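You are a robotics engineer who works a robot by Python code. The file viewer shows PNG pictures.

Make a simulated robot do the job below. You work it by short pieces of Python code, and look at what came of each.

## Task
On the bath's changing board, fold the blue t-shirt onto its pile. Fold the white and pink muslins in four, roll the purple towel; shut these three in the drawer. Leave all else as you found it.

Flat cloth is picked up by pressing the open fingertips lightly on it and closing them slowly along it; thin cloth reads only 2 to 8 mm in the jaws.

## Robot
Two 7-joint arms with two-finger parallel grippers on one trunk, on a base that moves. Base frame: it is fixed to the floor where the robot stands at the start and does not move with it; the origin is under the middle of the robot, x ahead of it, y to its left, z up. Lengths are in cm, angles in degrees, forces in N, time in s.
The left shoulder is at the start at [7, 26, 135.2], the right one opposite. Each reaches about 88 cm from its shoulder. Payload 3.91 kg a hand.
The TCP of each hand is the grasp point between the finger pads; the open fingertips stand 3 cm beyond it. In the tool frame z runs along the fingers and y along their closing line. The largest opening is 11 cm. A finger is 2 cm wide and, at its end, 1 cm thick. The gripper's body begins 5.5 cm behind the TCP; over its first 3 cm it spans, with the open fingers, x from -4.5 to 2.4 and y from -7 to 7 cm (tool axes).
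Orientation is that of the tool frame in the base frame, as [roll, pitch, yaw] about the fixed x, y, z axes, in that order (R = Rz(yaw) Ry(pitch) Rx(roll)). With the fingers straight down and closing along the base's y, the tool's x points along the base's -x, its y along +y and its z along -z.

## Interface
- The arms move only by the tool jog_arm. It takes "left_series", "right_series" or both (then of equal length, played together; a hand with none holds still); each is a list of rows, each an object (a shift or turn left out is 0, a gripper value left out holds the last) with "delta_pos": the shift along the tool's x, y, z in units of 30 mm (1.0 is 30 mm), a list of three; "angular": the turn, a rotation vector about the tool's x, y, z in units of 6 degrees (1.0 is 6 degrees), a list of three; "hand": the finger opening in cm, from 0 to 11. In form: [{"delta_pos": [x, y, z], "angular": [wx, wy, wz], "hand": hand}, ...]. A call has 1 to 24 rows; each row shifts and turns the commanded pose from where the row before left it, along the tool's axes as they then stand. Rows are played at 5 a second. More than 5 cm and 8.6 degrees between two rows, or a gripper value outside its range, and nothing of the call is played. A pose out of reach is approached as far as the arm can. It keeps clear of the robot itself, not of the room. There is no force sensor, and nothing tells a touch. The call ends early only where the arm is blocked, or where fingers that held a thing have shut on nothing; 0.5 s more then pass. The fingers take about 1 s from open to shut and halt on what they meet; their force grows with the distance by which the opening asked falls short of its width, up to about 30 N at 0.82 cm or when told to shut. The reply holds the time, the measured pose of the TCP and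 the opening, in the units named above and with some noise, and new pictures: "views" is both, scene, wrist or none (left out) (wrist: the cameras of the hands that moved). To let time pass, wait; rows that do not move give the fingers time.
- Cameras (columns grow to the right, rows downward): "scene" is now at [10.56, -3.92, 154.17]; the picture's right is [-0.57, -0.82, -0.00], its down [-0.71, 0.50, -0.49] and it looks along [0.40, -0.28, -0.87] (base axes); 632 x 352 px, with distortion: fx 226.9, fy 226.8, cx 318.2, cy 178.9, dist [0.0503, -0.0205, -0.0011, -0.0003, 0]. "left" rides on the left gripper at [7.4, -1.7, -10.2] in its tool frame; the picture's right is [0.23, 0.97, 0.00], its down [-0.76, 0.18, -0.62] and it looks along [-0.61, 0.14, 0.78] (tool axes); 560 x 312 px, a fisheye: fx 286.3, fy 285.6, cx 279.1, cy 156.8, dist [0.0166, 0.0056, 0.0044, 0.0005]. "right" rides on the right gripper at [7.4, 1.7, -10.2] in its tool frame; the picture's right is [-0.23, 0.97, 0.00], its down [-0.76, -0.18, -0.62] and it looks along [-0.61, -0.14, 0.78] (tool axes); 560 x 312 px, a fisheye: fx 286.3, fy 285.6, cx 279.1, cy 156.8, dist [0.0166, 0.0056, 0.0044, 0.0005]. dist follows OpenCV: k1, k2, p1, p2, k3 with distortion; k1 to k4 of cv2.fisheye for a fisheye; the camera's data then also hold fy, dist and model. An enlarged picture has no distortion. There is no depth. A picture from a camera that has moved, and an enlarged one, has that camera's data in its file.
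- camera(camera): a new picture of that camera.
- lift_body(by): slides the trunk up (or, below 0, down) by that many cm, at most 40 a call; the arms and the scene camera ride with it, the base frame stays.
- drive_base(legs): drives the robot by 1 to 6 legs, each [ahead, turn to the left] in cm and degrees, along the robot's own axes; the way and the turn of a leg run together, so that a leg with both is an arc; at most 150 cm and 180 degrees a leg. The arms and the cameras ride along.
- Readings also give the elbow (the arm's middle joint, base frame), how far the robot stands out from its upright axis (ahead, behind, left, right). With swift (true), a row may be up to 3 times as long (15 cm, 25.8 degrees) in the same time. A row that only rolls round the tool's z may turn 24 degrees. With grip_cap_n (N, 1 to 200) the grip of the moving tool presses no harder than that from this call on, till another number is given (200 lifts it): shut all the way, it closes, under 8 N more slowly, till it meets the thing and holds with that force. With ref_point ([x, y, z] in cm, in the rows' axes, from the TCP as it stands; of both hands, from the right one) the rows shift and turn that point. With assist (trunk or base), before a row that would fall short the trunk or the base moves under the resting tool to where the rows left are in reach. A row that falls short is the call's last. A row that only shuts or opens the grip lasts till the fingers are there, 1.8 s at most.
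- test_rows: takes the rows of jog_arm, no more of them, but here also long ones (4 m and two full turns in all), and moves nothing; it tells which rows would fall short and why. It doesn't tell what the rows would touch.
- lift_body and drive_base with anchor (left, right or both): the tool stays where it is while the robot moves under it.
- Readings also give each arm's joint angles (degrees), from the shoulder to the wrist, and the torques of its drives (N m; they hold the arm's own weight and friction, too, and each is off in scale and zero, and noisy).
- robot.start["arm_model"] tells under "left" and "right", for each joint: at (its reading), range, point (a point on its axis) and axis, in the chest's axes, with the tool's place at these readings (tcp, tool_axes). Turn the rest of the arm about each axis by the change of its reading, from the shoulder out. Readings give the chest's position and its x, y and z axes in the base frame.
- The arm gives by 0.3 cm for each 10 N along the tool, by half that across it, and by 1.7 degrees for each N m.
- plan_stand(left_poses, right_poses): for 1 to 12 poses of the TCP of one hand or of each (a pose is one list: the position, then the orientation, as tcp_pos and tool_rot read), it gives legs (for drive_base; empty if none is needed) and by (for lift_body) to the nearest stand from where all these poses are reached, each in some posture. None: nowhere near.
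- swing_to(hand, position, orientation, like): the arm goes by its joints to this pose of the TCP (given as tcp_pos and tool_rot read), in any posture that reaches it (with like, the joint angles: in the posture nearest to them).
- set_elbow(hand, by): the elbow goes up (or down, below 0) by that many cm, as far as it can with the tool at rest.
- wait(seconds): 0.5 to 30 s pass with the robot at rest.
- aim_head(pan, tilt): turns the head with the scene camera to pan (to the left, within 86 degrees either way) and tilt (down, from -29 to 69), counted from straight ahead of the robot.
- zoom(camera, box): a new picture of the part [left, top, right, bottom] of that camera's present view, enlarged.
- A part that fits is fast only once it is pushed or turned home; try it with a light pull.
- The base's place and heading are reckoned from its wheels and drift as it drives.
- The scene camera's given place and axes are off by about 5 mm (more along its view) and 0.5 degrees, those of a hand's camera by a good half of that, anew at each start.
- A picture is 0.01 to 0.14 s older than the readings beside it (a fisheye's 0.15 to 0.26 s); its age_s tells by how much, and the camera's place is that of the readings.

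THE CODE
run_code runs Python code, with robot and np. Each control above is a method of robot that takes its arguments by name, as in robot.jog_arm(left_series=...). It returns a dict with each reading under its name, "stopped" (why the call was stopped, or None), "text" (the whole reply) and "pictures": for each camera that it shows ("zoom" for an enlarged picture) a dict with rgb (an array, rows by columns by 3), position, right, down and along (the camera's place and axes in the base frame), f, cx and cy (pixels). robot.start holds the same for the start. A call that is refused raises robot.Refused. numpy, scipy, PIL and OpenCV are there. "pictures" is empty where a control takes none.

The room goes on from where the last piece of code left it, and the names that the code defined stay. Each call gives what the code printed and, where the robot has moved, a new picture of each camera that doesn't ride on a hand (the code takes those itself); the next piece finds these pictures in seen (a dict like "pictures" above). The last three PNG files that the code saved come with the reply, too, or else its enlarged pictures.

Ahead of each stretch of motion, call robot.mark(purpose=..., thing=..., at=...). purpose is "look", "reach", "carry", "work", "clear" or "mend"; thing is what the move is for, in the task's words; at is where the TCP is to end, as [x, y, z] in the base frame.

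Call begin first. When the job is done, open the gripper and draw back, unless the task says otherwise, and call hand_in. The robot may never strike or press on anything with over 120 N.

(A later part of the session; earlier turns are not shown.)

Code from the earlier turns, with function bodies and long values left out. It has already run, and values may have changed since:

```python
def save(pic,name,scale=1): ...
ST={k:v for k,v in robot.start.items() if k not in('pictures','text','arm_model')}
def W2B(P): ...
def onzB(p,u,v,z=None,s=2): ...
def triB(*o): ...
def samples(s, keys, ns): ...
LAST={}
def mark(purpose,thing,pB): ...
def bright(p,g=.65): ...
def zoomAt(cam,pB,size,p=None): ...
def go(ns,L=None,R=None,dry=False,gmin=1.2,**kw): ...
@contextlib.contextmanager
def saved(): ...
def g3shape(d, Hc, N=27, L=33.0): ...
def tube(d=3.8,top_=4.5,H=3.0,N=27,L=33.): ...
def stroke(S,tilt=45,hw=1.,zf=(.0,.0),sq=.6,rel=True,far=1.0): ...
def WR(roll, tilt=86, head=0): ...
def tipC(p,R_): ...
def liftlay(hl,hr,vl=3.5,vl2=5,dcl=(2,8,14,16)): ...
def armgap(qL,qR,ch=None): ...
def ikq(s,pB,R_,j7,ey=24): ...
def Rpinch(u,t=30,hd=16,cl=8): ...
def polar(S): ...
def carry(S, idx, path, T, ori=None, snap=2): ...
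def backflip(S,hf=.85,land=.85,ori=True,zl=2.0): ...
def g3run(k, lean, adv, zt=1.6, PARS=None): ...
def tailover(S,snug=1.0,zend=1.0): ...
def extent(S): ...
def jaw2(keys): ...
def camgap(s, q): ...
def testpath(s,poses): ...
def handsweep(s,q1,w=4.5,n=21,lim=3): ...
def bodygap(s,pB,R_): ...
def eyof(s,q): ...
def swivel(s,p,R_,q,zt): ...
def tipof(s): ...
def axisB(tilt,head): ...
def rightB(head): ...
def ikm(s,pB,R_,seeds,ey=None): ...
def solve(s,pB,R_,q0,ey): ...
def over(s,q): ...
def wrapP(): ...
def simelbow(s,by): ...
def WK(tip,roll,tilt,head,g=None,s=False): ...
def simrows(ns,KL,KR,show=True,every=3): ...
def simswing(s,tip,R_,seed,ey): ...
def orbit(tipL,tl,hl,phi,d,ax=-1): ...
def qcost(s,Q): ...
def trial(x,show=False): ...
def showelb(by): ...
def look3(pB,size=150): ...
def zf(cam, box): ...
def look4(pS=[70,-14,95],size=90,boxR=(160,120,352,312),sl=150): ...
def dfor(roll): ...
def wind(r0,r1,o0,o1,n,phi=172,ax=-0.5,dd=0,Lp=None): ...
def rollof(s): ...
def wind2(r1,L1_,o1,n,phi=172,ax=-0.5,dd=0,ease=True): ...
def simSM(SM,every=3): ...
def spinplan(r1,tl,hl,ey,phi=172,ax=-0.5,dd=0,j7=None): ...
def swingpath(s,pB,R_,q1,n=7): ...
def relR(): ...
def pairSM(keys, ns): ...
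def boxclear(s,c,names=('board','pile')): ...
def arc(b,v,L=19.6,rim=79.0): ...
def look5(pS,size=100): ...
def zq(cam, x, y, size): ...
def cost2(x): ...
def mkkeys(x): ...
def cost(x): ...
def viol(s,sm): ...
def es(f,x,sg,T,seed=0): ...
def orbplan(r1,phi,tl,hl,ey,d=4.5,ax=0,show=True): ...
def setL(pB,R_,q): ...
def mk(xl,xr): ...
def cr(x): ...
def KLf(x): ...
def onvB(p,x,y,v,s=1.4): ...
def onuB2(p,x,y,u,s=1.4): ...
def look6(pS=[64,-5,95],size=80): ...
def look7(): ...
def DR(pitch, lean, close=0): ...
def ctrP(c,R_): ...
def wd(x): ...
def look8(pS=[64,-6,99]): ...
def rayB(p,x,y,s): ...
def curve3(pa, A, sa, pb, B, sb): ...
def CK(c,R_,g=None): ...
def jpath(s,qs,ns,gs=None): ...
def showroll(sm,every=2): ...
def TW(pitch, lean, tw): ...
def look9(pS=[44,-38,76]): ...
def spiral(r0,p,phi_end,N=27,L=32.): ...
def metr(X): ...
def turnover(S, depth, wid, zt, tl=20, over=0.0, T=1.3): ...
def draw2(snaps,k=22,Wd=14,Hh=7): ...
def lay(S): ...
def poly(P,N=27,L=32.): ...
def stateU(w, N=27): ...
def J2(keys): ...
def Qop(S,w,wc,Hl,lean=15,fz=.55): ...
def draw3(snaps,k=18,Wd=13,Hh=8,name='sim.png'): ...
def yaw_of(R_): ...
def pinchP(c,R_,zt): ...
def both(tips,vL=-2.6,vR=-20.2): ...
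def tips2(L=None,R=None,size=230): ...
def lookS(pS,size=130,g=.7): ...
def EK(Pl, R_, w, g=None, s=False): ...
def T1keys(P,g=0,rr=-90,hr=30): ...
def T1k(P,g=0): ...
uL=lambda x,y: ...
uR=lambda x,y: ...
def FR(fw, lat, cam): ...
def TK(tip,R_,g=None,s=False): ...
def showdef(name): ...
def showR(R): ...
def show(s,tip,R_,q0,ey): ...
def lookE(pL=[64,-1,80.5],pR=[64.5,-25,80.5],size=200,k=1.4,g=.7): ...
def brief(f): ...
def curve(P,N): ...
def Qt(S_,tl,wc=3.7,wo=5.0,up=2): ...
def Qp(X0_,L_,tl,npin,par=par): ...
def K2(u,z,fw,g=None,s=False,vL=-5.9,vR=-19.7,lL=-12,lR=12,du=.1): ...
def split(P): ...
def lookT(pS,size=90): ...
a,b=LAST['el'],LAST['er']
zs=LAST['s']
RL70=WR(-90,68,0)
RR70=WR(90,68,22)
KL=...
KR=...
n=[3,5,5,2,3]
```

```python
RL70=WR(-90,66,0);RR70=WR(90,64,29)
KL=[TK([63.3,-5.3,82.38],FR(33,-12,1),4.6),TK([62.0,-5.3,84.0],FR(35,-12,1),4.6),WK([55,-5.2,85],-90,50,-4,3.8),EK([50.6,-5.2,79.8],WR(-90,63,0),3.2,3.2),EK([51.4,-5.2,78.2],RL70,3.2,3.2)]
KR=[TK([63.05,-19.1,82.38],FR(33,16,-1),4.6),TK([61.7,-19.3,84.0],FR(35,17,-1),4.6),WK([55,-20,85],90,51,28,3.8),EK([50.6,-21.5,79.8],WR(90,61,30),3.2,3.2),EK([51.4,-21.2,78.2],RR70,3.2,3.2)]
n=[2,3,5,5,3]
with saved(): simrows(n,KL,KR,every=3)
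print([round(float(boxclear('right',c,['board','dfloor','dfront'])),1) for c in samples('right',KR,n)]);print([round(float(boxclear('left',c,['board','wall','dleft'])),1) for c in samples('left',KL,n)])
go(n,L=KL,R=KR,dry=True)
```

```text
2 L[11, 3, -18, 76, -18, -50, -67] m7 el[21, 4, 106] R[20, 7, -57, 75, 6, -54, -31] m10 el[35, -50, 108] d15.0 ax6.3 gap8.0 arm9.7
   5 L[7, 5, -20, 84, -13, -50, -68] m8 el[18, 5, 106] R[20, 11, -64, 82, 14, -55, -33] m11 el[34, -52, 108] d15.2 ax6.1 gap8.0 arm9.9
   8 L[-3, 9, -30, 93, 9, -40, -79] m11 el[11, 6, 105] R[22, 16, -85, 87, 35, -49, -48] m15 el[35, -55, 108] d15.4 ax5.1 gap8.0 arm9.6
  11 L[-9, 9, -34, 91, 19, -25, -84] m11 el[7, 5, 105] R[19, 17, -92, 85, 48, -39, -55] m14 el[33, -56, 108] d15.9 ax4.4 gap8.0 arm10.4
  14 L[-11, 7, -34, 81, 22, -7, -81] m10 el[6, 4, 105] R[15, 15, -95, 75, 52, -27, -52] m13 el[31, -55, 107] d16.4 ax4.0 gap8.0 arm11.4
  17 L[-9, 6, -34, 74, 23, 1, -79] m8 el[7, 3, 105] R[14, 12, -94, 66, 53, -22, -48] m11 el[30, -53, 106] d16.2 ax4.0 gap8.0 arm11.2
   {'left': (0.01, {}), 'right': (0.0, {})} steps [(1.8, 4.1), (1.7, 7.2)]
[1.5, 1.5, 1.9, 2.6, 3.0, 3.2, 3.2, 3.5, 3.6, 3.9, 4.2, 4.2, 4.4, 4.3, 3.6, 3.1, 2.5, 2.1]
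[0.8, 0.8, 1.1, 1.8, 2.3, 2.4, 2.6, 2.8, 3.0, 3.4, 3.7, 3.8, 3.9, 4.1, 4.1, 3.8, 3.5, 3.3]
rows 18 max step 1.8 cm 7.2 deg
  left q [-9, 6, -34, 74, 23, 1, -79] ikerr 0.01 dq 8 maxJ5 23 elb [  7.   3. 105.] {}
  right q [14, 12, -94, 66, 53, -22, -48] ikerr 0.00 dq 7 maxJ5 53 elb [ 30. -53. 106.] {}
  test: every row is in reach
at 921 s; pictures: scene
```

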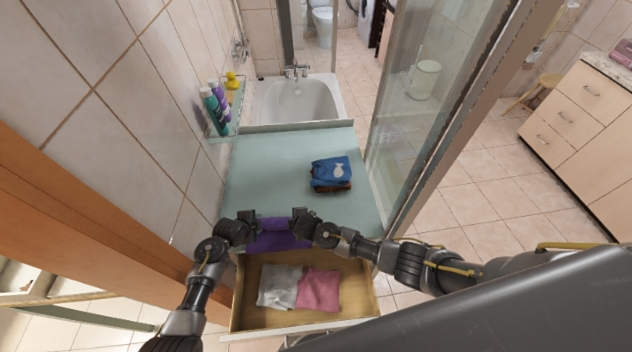

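```python
mark('reach','purple towel',KL[-1][0])
go(n,L=KL,R=KR,quiet=True)
lookT([58,-13,81],100)
```

```text
L [49.37 -5.2  80.86] err [ 0.06 -0.   -0.02] 0.2 w 3.15 q [-9, 6, -33, 74, 22, 1, -80] elb [  7.   3. 105.] {}
R [ 49.67 -22.14  80.87] err [ 0.01  0.03 -0.08] 0.1 w 3.13 q [13, 12, -92, 66, 52, -20, -49] elb [ 29. -53. 106.] {}
  t 925.0 chest [  8.54 -25.5  142.9 ]
at 925 s; pictures: scene, tw.png, r.png
```

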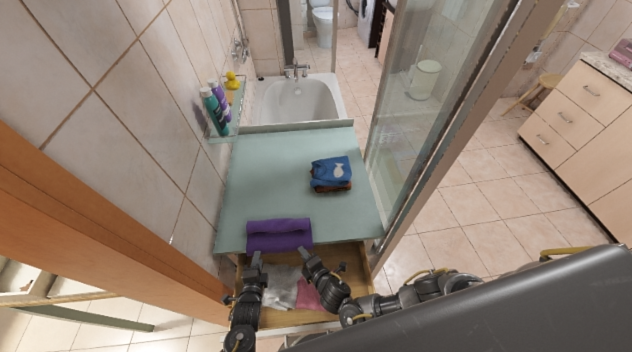

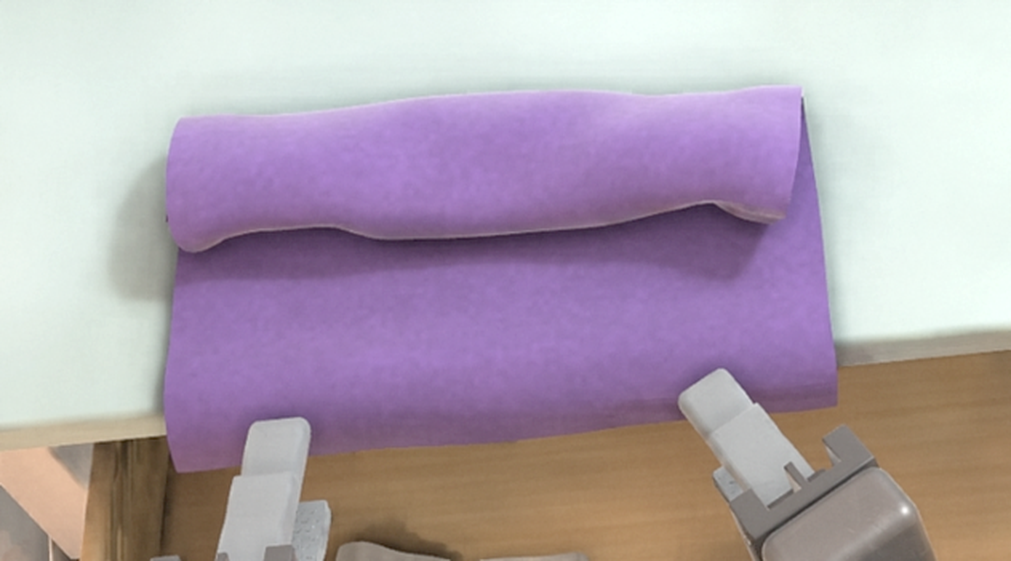

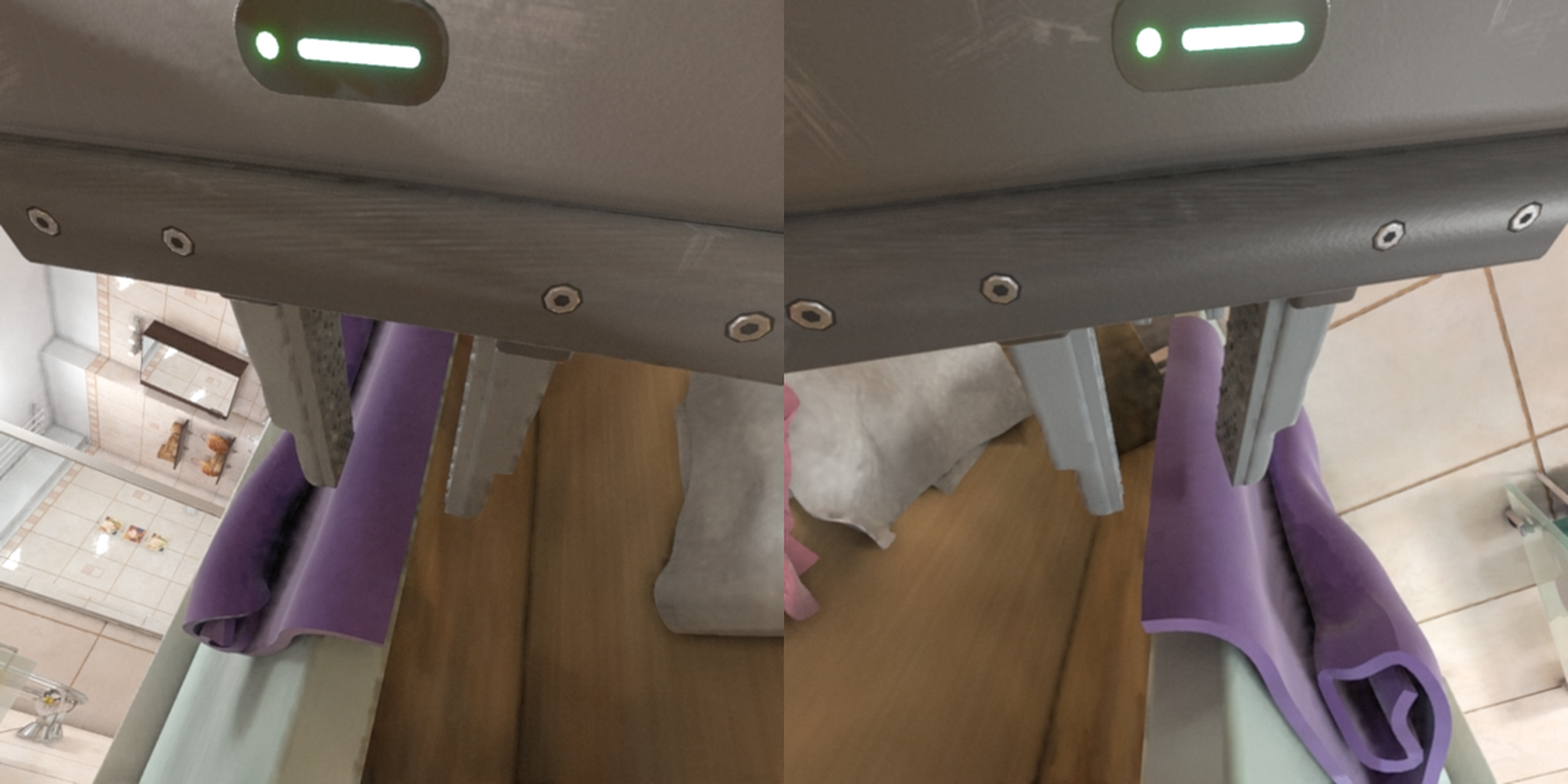

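```python
zs=LAST['s'];a,b=LAST['el'],LAST['er']
print('L corner',triB((zs,177,470,1.6),(a,385,643,1.4)),'R corner',triB((zs,837,405,1.6),(b,1143-784,626,1.4)))
print('L edge at jaw',[onvB(a,x,y,v,1.4).round(1).tolist() for x,y,v in[(412,515,-5),(420,480,-6)]],[onzB(zs,275,461,z,1.6).round(1).tolist() for z in(78,78.5)])
print('R edge at jaw',[onvB(b,x-784,y,v,1.4).round(1).tolist() for x,y,v in[(1149,530,-20),(1151,500,-19)]],[onzB(zs,690,421,z,1.6).round(1).tolist() for z in(78,78.5)])
print('core near',[onzB(zs,x,y,82,1.6).round(1).tolist() for x,y in[(190,250),(300,227),(470,237),(710,204),(780,218)]],'far',[onzB(zs,x,y,81.5,1.6).round(1).tolist() for x,y in[(185,119),(300,113),(500,92),(690,96),(800,87)]])
print('R end',[onvB(b,x-784,y,-24,1.4).round(1).tolist() for x,y in[(1320,672),(1405,655),(1445,720),(1375,770),(1240,640),(1330,770)]])
```

```text
L corner (array([53.05, -0.72, 78.59]), array([0.02, 0.02])) R corner (array([ 52.98, -25.25,  78.45]), array([0.03, 0.03]))
L edge at jaw [[54.2, -5.0, 78.2], [53.5, -6.0, 78.5]] [[53.2, -4.1, 78.0], [53.0, -4.3, 78.5]]
R edge at jaw [[54.5, -20.0, 77.4], [54.0, -19.0, 77.7]] [[53.1, -19.7, 78.0], [52.9, -19.7, 78.5]]
core near [[60.2, -1.4, 82.0], [60.7, -5.5, 82.0], [59.6, -12.0, 82.0], [59.9, -21.1, 82.0], [59.1, -23.7, 82.0]] far [[66.0, -0.6, 81.5], [65.8, -5.1, 81.5], [65.9, -13.0, 81.5], [64.9, -20.5, 81.5], [64.8, -24.9, 81.5]]
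R end [[58.4, -24.0, 81.1], [58.9, -24.0, 83.5], [62.4, -24.0, 83.7], [64.0, -24.0, 80.9], [56.1, -24.0, 79.7], [63.3, -24.0, 79.5]]
at 925 s; pictures: none, as the robot has not moved
```

```python
KL=[EK([52.3,-5.2,77.5],RL70,3.6,3.6),EK([54.0,-5.2,77.65],RL70,3.6,3.6),EK([54.08,-5.2,79.2],RL70,1.7,1.7),EK([54.1,-5.2,79.6],RL70,.5,.5,True),EK([54.1,-5.2,79.6],RL70,.4,0)]
KR=[EK([52.2,-20.9,77.45],RR70,3.6,3.6),EK([53.7,-20.2,77.6],RR70,3.6,3.6),EK([53.75,-20.2,79.2],RR70,1.7,1.7),EK([53.8,-20.2,79.6],RR70,.5,.5,True),EK([53.8,-20.2,79.6],RR70,.4,0)]
n=[2,3,4,3,1]
print([round(float(boxclear('right',c,['board','dfloor','dfront'])),1) for c in samples('right',KR,n)]);print([round(float(boxclear('left',c,['board','wall','dleft'])),1) for c in samples('left',KL,n)])
mark('reach','purple towel',KL[-1][0])
go(n[:2],L=KL[:2],R=KR[:2],quiet=True)
lookT([58,-13,81],100)
```

```text
[1.7, 1.1, 1.0, 1.0, 1.1, 1.0, 1.1, 1.1, 0.9, 0.9, 0.6, 0.4, 0.3]
[2.9, 2.4, 1.7, 1.0, 0.7, 0.6, 0.6, 0.6, 0.6, 0.7, 0.7, 0.6, 0.5]
L [52.03 -5.26 80.45] err [ 0.04 -0.06 -0.06] 0.2 w 3.54 q [-5, 4, -33, 69, 21, 2, -79] elb [ 10.   2. 105.] {}
R [ 52.02 -21.14  80.49] err [-0.01 -0.01 -0.04] 0.2 w 3.63 q [15, 10, -90, 62, 48, -20, -47] elb [ 30. -52. 106.] {}
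  t 926.5 chest [  8.55 -25.51 142.9 ]
at 927 s; pictures: scene, tw.png, r.png
```

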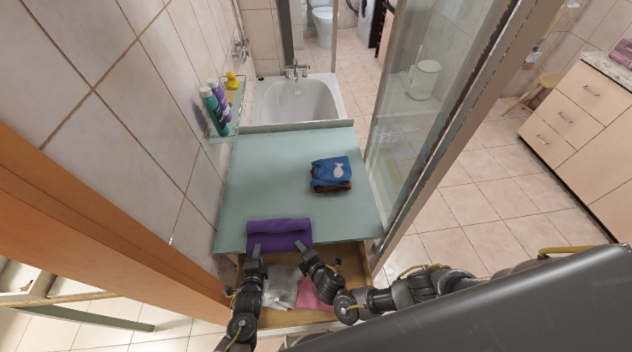

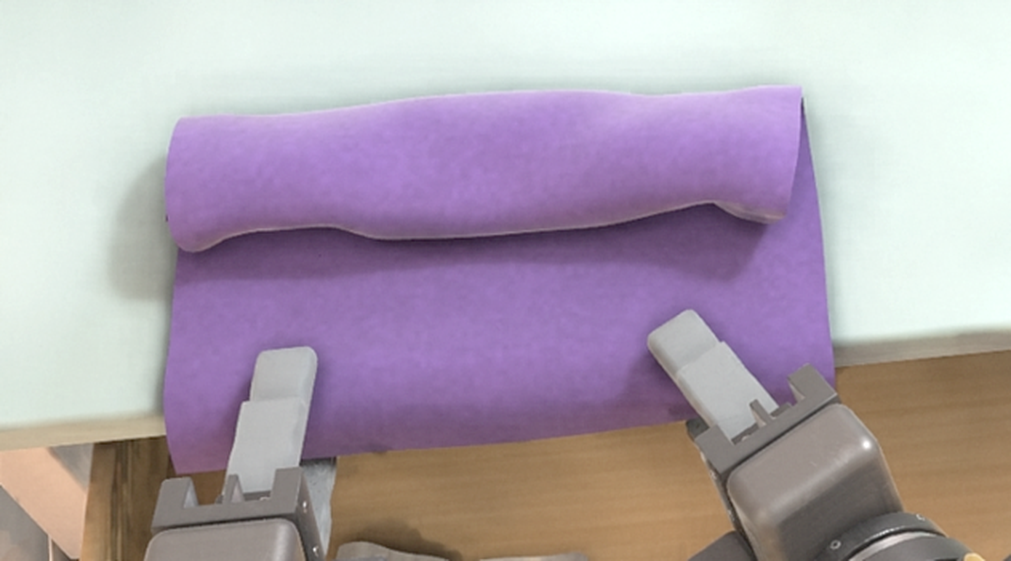

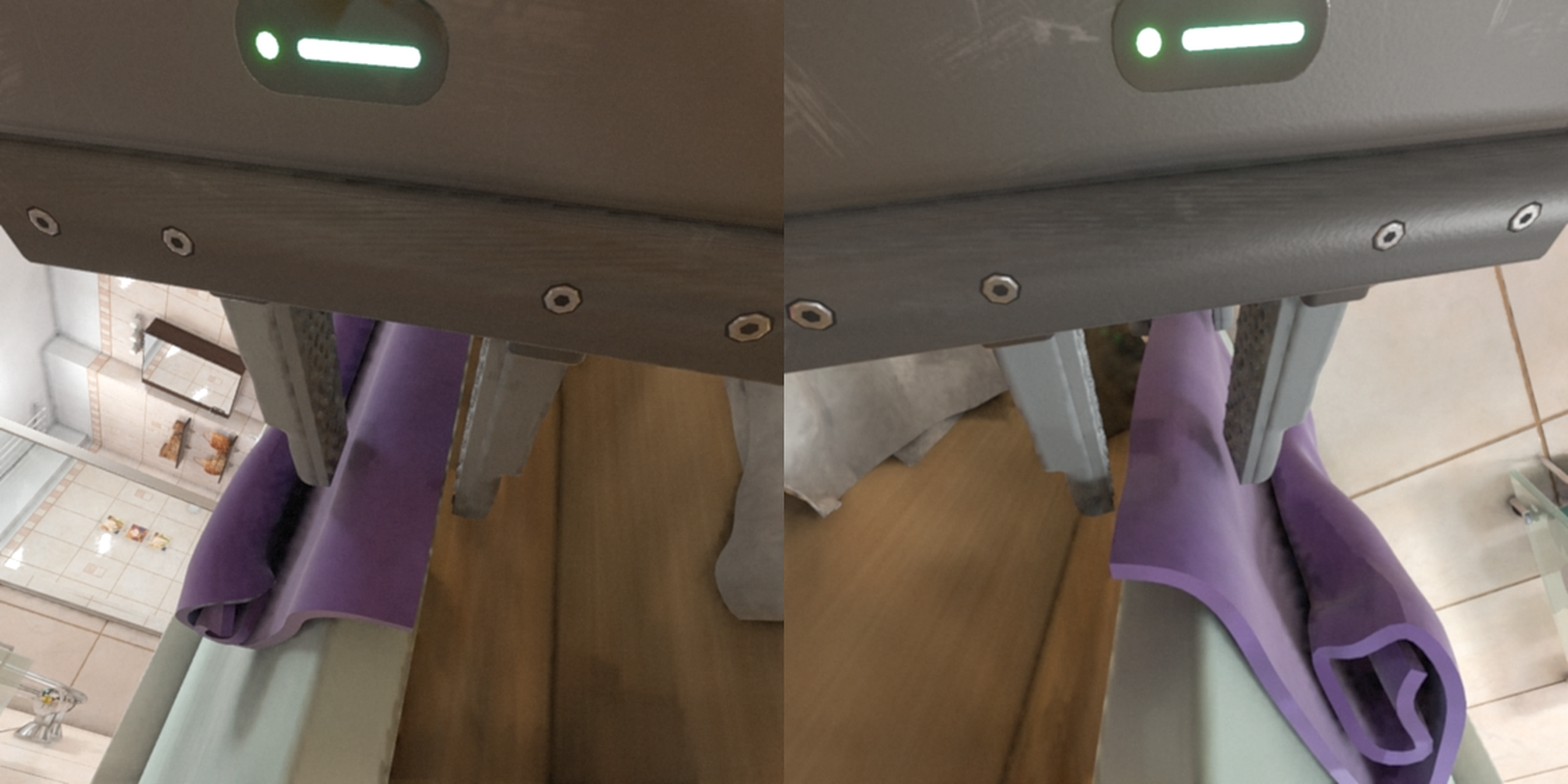

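```python
go(n[2:],L=KL[2:],R=KR[2:],quiet=True)
wl,wr=ST.get('left_opening',None),ST.get('right_opening',None)
lookT([58,-13,81],100)
```

```text
L [51.39 -5.24 81.02] err [-0.05 -0.04  0.02] 0.4 w 1.22 q [-6, 5, -33, 72, 21, 0, -79] elb [  9.   3. 105.] {}
R [ 51.45 -21.35  81.25] err [-0.07  0.11  0.16] 0.9 w 0.46 q [15, 11, -91, 65, 50, -20, -49] elb [ 30. -52. 106.] {}
  t 930.3 chest [  8.43 -25.51 142.9 ]
at 930 s; pictures: scene, tw.png, r.png
```

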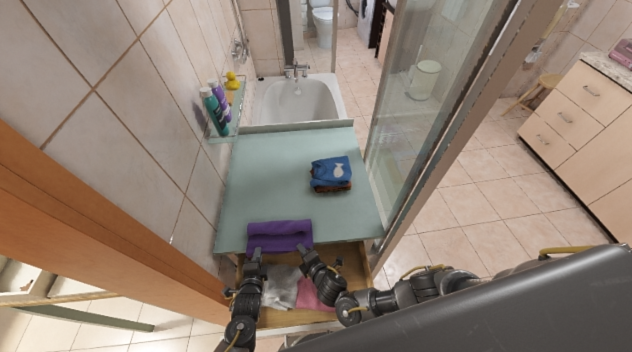

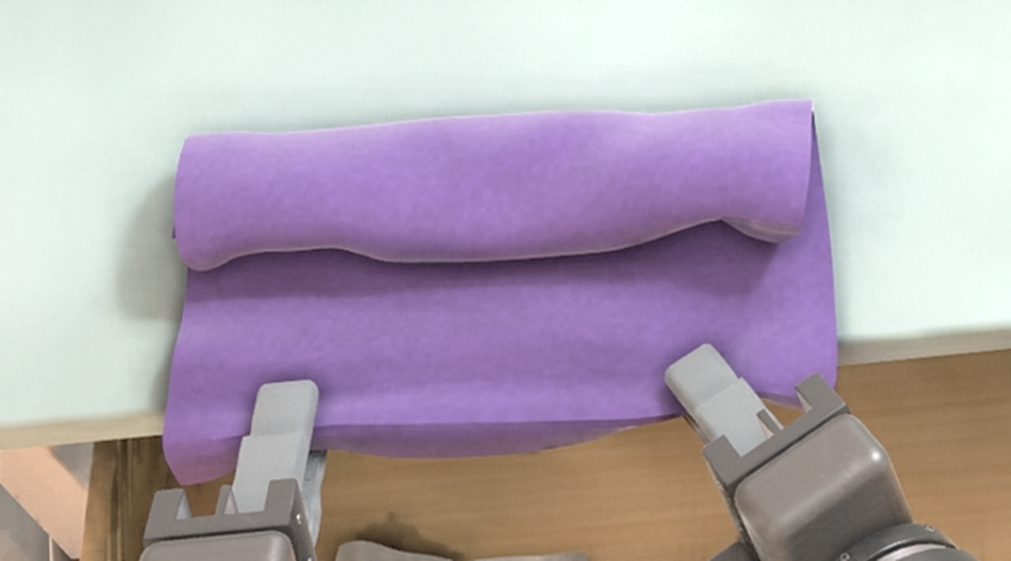

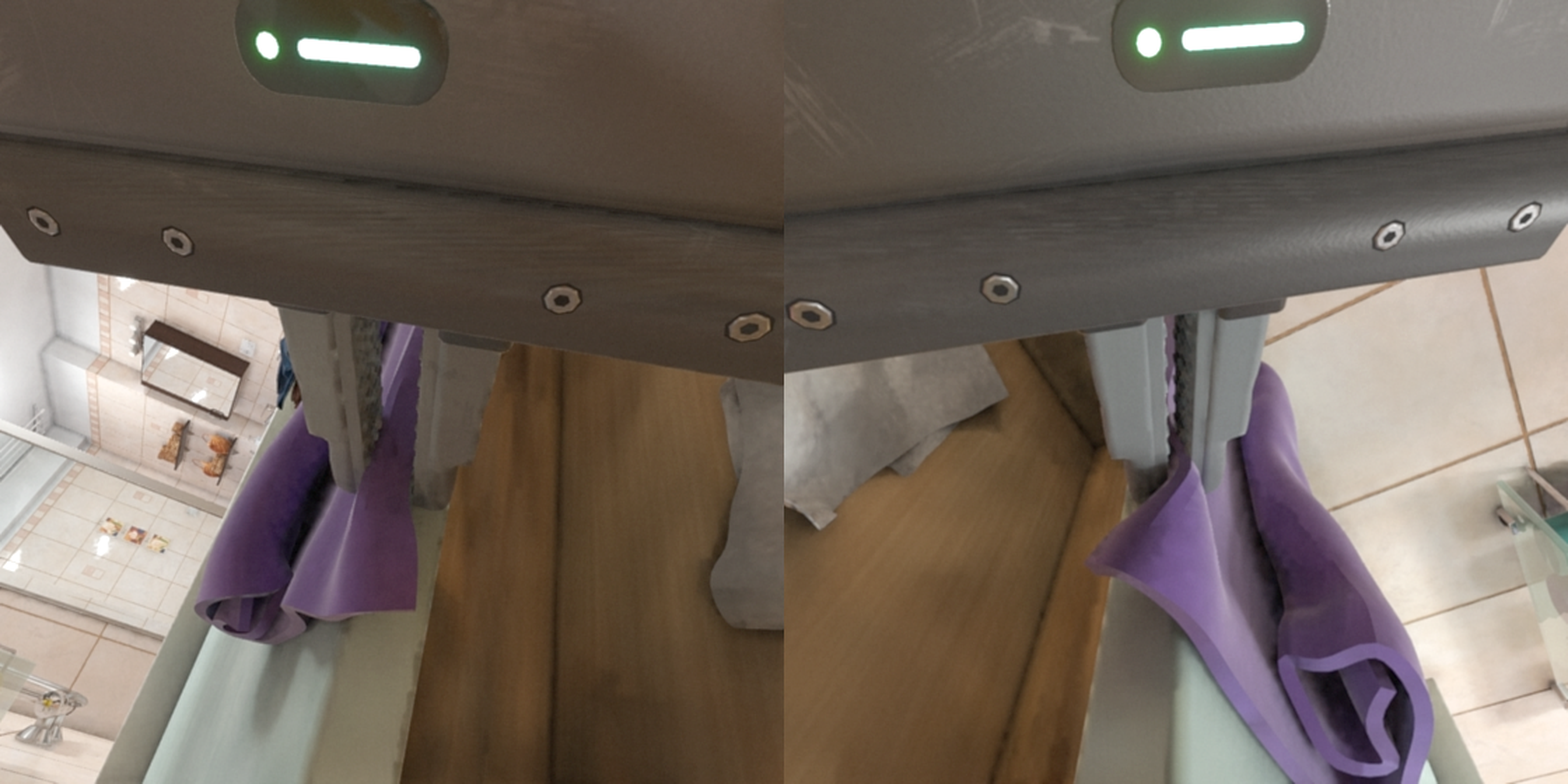

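```python
KL=[WK([54.4,-5.2,82.2],-90,60,0),WK([56.2,-5.2,84.7],-90,52,-2),WK([58.6,-5.2,85.6],-90,44,-4)]
KR=[WK([54.2,-20.1,82.2],90,59,29),WK([56.0,-20.1,84.7],90,52,29),WK([58.4,-20.1,85.6],90,45,29)]
n=[3,4,4]
with saved(): simrows(n,KL,KR,every=4)
mark('work','purple towel',KL[-1][0])
go(n,L=KL,R=KR,quiet=True)
lookT([59,-13,82],100)
```

```text
3 L[-7, 7, -33, 85, 20, -19, -82] m9 el[8, 4, 105] R[18, 15, -89, 80, 45, -34, -53] m13 el[32, -55, 107] d15.4 ax3.9 gap8.0 arm10.0
   7 L[-3, 7, -31, 91, 14, -36, -82] m10 el[11, 5, 105] R[22, 18, -84, 87, 33, -46, -51] m15 el[35, -56, 109] d15.5 ax4.4 gap8.0 arm9.7
  10 L[1, 7, -30, 91, 9, -46, -80] m9 el[14, 5, 105] R[23, 18, -78, 88, 21, -51, -45] m16 el[36, -56, 109] d15.6 ax4.6 gap8.0 arm9.3
   {'left': (0.0, {}), 'right': (0.0, {})} steps [(1.0, 2.4), (1.0, 2.1)]
L [56.6  -5.04 87.69] err [ 0.08  0.02 -0.07] 0.3 w 1.22 q [1, 6, -29, 91, 9, -46, -82] elb [ 14.   4. 105.] {}
R [ 56.55 -21.12  87.64] err [ 0.    0.01 -0.08] 0.3 w 0.41 q [24, 18, -79, 89, 22, -51, -46] elb [ 36. -56. 109.] {}
  t 932.9 chest [  8.6  -25.47 142.85]
at 933 s; pictures: scene, tw.png, r.png
```

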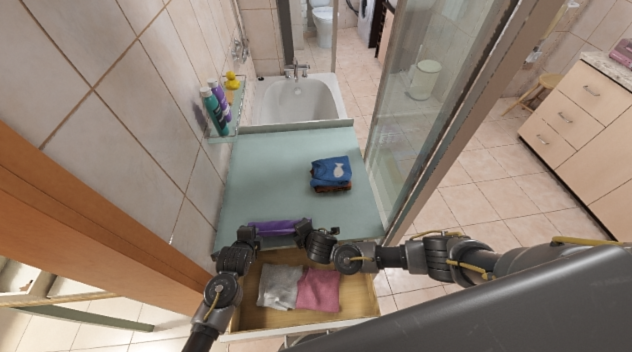

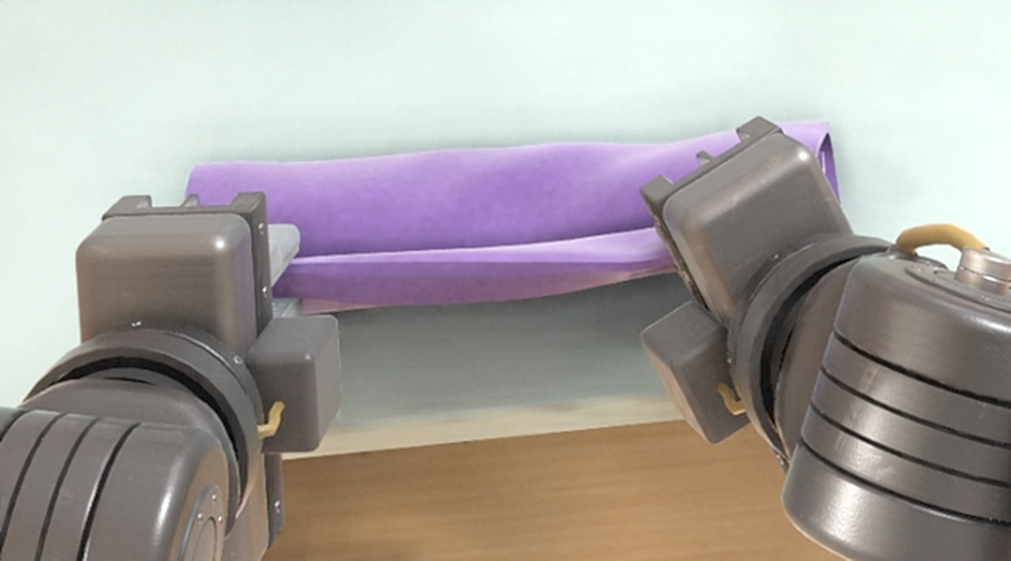

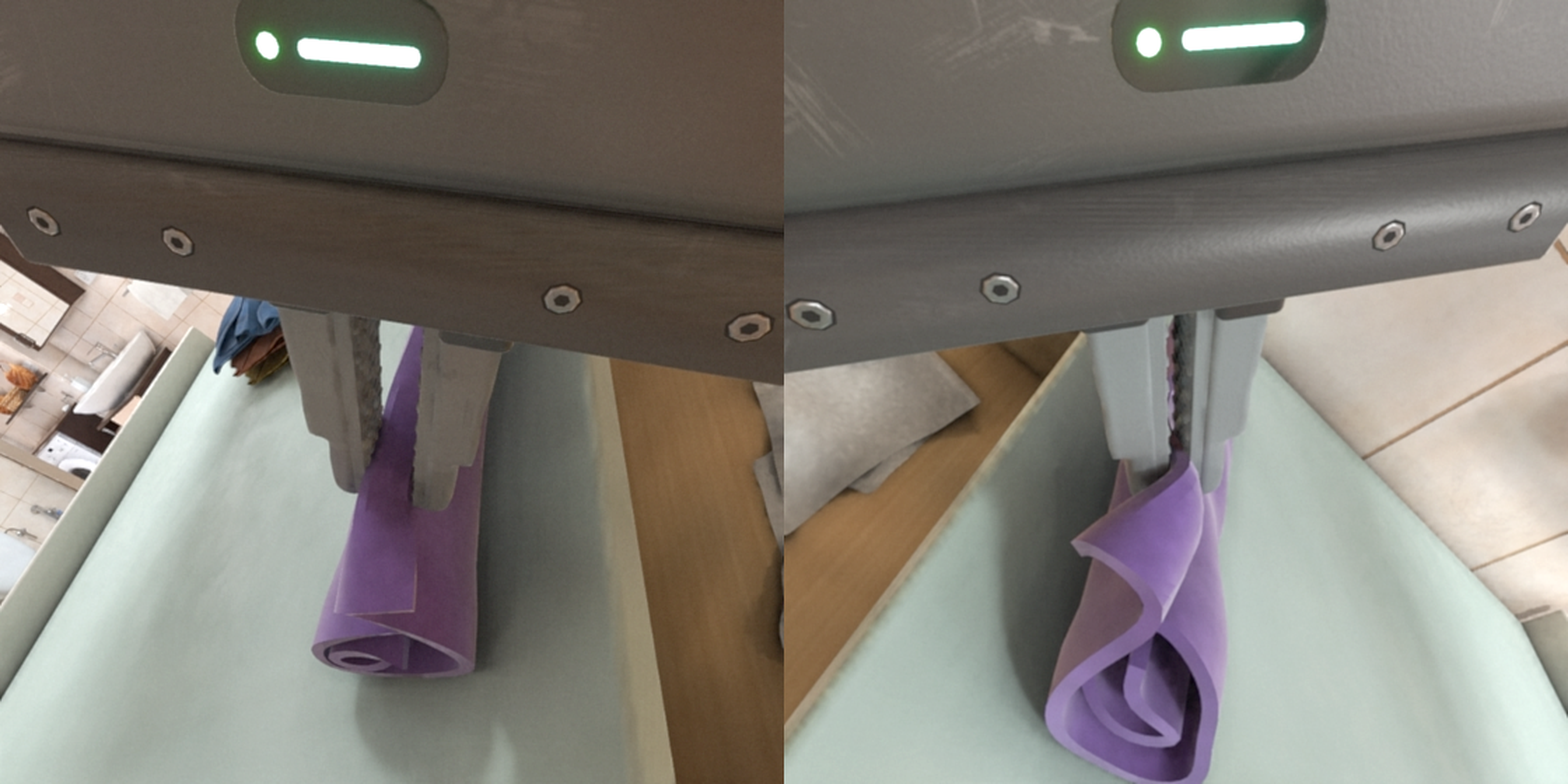

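```python
zs=LAST['s'];a,b=LAST['el'],LAST['er']
print('R',[onvB(b,x-784,y,-25.3,1.4).round(1)[[0,2]].tolist() for x,y in[(1080,548),(1120,570),(1152,610),(1110,660),(1055,715),(1080,755),(1150,778),(1200,778),(1212,700),(1185,650),(1160,635)]])
print('L',[onvB(a,x,y,-1.1,1.4).round(1)[[0,2]].tolist() for x,y in[(414,611),(336,613),(400,630),(473,658),(440,675),(360,675),(313,652),(350,640),(400,636)]])
print('far',[onzB(zs,x,y,81.3,1.6).round(1).tolist() for x,y in[(197,165),(350,160),(550,143),(828,122)]],'near',[onzB(zs,x,y,81,1.6).round(1).tolist() for x,y in[(350,310),(500,298),(670,272)]])
print('kink',[onzB(zs,x,y,85.5,1.6).round(1).tolist() for x,y in[(300,262),(500,252),(650,232)]])
```

```text
R [[56.1, 86.5], [57.0, 86.7], [58.3, 86.3], [59.0, 84.1], [59.9, 80.7], [61.7, 79.5], [63.7, 80.4], [64.4, 81.8], [61.5, 85.0], [59.7, 85.9], [59.0, 85.8]]
L [[57.6, 85.2], [60.1, 85.6], [59.1, 84.1], [58.5, 81.6], [61.1, 80.0], [65.0, 80.0], [64.6, 82.8], [61.7, 83.6], [59.5, 83.7]]
far [[65.5, -0.8, 81.3], [65.1, -6.8, 81.3], [65.0, -14.6, 81.3], [64.7, -25.5, 81.3]] near [[59.0, -7.0, 81.0], [58.8, -12.6, 81.0], [59.2, -19.0, 81.0]]
kink [[58.9, -6.1, 85.5], [58.5, -13.3, 85.5], [58.7, -18.7, 85.5]]
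at 933 s; pictures: none, as the robot has not moved
```

```python
KL=[WK([60.0,-5.2,85.5],-90,40,-4,0),WK([61.0,-5.2,86.2],-90,40,-4,2.7,True),WK([63.0,-5.2,86.3],-90,40,-4,2.7)]
KR=[WK([59.9,-20.1,85.6],90,42,27,0),WK([60.9,-19.9,86.4],90,42,27,2.7,True),WK([62.9,-19.8,86.5],90,42,27,2.7)]
n=[2,4,3]
with saved(): simrows(n,KL,KR,every=9)
go(n,L=KL,R=KR,quiet=True)
lookT([61,-13,82],100)
```

```text
8 L[8, 3, -26, 85, 4, -52, -80] m7 el[19, 3, 106] R[26, 16, -70, 85, 8, -54, -40] m16 el[38, -54, 110] d15.3 ax4.4 gap8.0 arm8.5
   {'left': (0.01, {}), 'right': (0.01, {})} steps [(0.9, 2.2), (0.9, 2.0)]
L [61.1  -5.06 88.51] err [ 0.02  0.01 -0.09] 0.1 w 2.69 q [8, 4, -26, 85, 4, -52, -80] elb [ 19.   4. 106.] {}
R [ 61.07 -20.76  88.62] err [-0.05 -0.05 -0.11] 0.1 w 2.74 q [26, 16, -69, 84, 8, -54, -40] elb [ 38. -54. 110.] {}
  t 935.6 chest [  8.56 -25.52 142.85]
at 936 s; pictures: scene, tw.png, r.png
```

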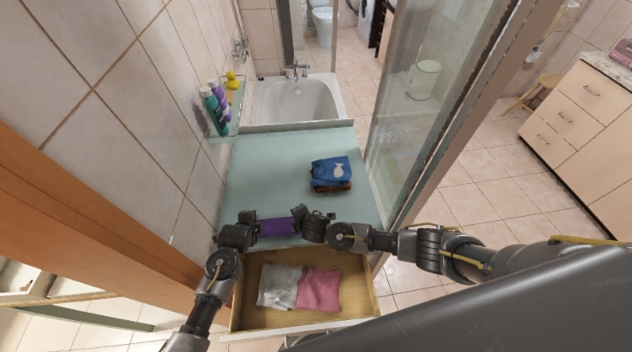

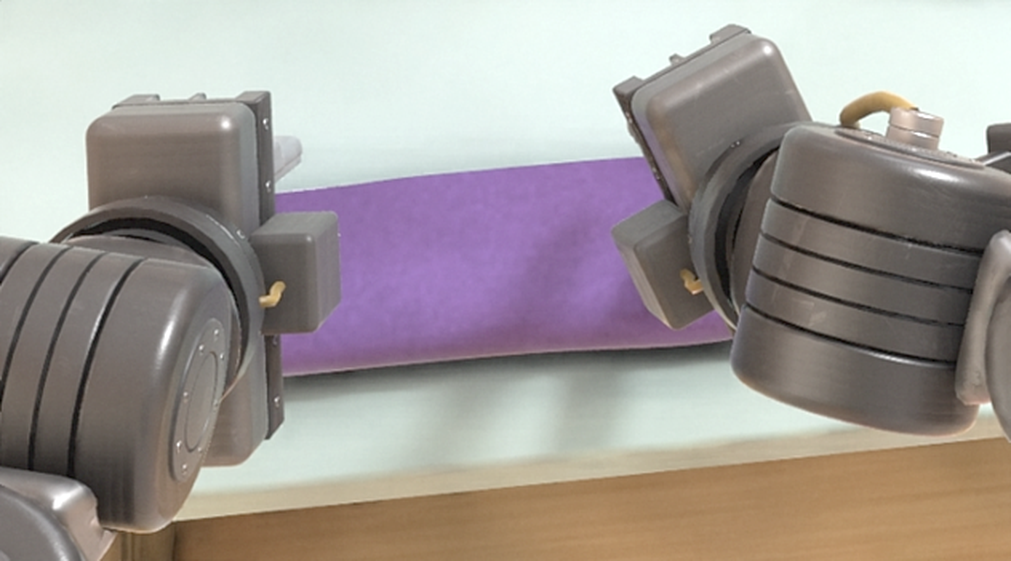

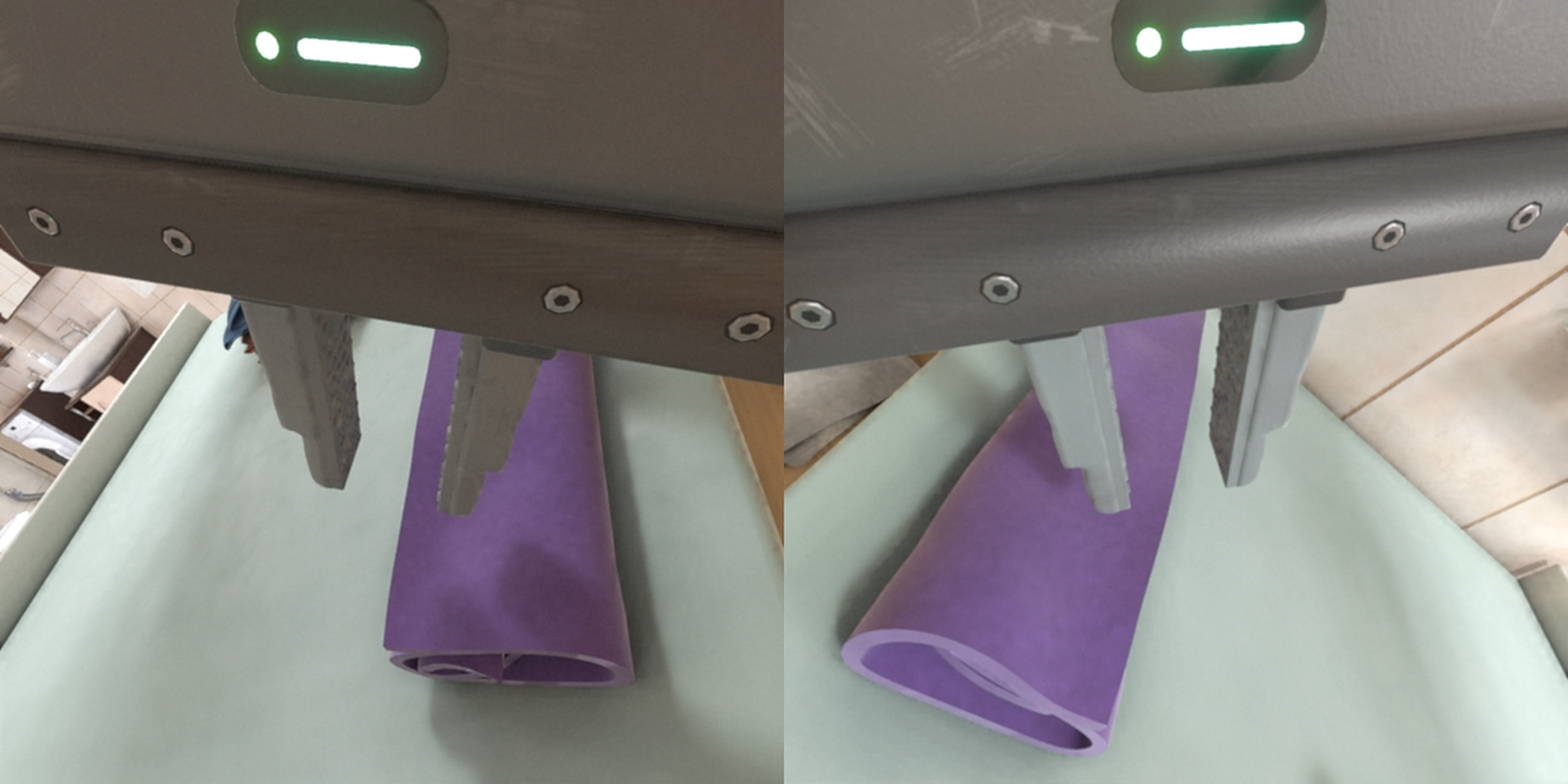

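```python
lookE([61.5,-0.8,81],[61.5,-25.3,81],130,1.4,.6)
zs=LAST['s'];print('far',[onzB(zs,x,y,82,1.6).round(1).tolist() for x,y in[(280,193),(450,173),(640,157)]],'near',[onzB(zs,x,y,81,1.6).round(1).tolist() for x,y in[(290,377),(500,354),(720,342)]])
```

```text
far [[65.8, -4.2, 82.0], [65.9, -10.8, 82.0], [65.8, -18.2, 82.0]] near [[58.6, -4.8, 81.0], [58.6, -12.6, 81.0], [58.2, -20.9, 81.0]]
at 936 s; pictures: r.png
```

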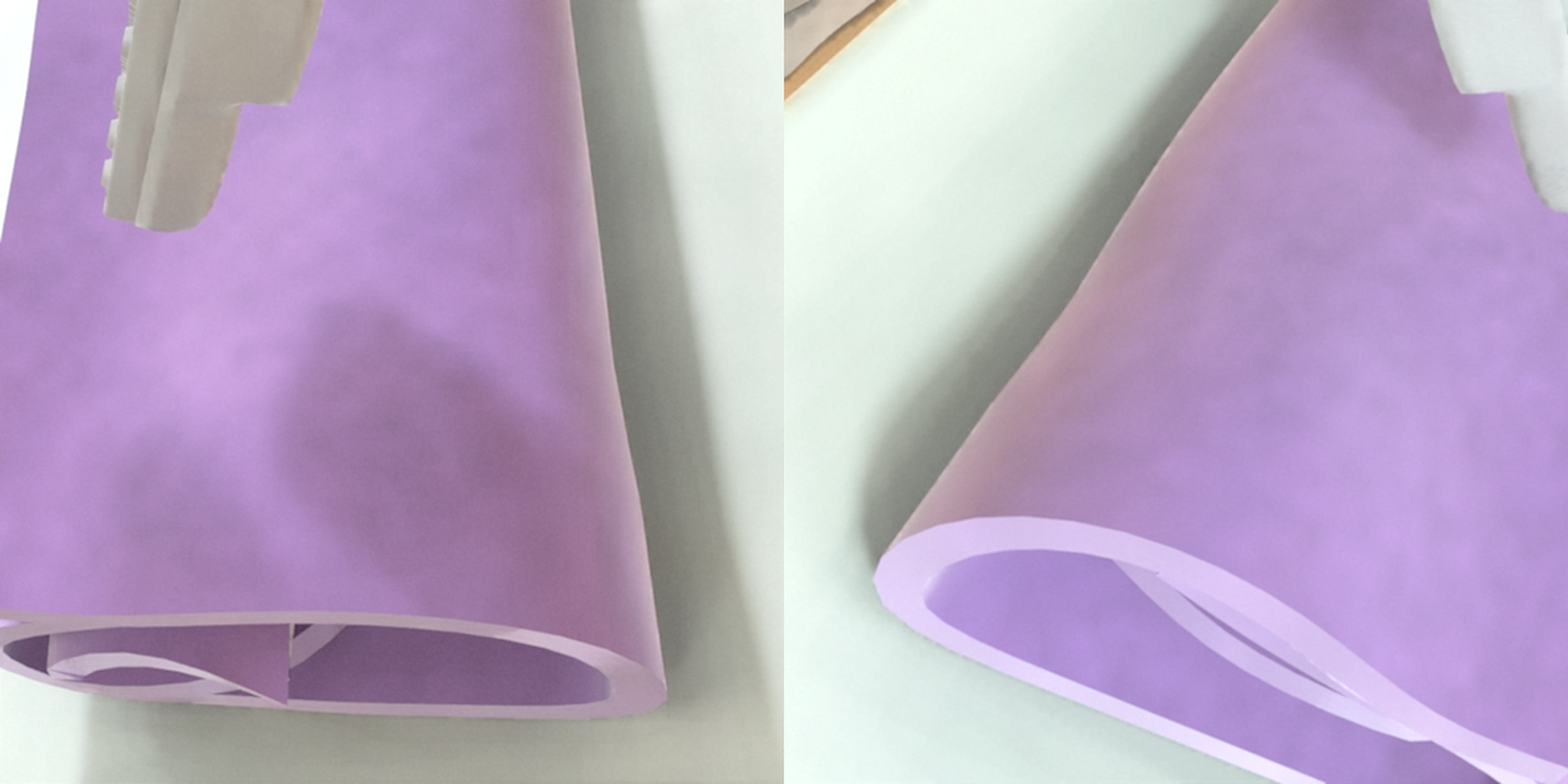

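```python
def LK(s,u,z,w=2.7,g=None,st=False):
    # outer lower corner of the lower finger at (u,z)
    tl,hd,v=(40,-4,-5.6) if s=='left' else (42,22,-20.0)
    R_=WR(-90 if s=='left' else 90,tl,hd);y=W2B(R_[:,1]);y=y*np.sign(y[2])
    return TK(np.array([u,v,z])+(w/2+.85)*y,R_,g,st)
KL=[LK('left',59.2,83.8),LK('left',58.5,82.3),LK('left',59.1,81.7)]
KR=[LK('right',59.0,83.9),LK('right',58.1,82.3),LK('right',58.7,81.7)]
n=[3,3,2]
with saved(): simrows(n,KL,KR,every=9)
print([round(float(boxclear('right',c,['board'])),1) for c in samples('right',KR,n)],[round(float(boxclear('left',c,['board','wall'])),1) for c in samples('left',KL,n)])
mark('work','purple towel',KL[-1][0])
go(n,L=KL,R=KR,quiet=True)
lookE([61.5,-2,81.5],[61.5,-24,81.5],200,1.4,.7)
```

```text
7 L[6, 4, -28, 82, 6, -47, -80] m7 el[17, 3, 105] R[24, 13, -76, 80, 20, -53, -41] m13 el[37, -52, 109] d14.3 ax4.2 gap6.7 arm7.2
   {'left': (0.01, {}), 'right': (0.01, {})} steps [(1.0, 0.0), (1.1, 2.2)]
[5.8, 5.4, 4.9, 4.4, 3.8, 3.3, 2.9, 2.7] [4.9, 4.5, 4.1, 3.6, 3.0, 2.6, 2.2, 2.0]
L [58.83 -5.58 85.43] err [-0.03  0.01  0.02] 0.1 w 2.69 q [6, 4, -29, 82, 6, -47, -79] elb [ 17.   4. 106.] {}
R [ 58.29 -20.13  85.3 ] err [-0.06  0.01 -0.1 ] 0.2 w 2.74 q [24, 12, -76, 79, 20, -53, -41] elb [ 36. -53. 109.] {}
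  t 937.7 chest [  8.55 -25.51 142.85]
at 938 s; pictures: scene, r.png
```

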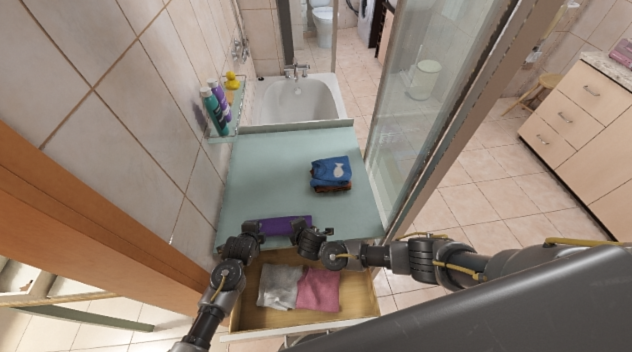

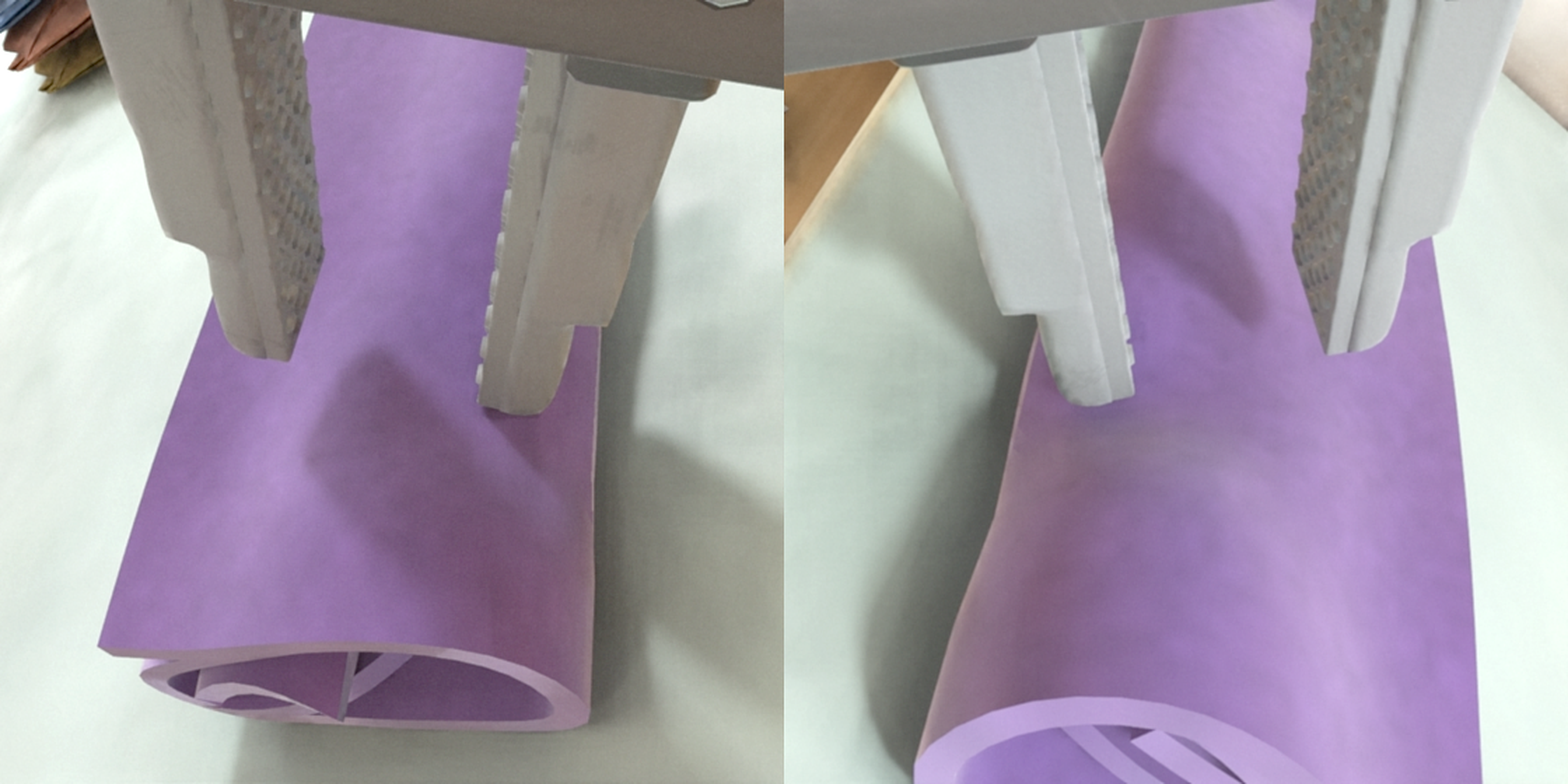

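```python
KL=[LK('left',60.1,82.15),LK('left',61.4,82.6)]
KR=[LK('right',59.8,82.2),LK('right',61.1,82.7)]
n=[3,3]
go(n,L=KL,R=KR,quiet=True)
lookE([62.5,-2,81.5],[62.5,-24,81.5],210,1.4,.7)
z=zoomAt('scene',[62,-13,82],90);LAST['s']=z;save(bright(z,.7),'tw.png',1.6)
```

```text
L [61.16 -5.62 86.28] err [-0.   -0.04 -0.03] 0.1 w 2.69 q [9, 3, -28, 80, 5, -47, -79] elb [ 19.   3. 106.] {}
R [ 60.71 -20.16  86.29] err [-0.05 -0.02 -0.11] 0.2 w 2.74 q [25, 12, -73, 78, 15, -53, -40] elb [ 37. -52. 109.] {}
  t 939.4 chest [  8.55 -25.53 142.85]
at 939 s; pictures: scene, r.png, tw.png
```

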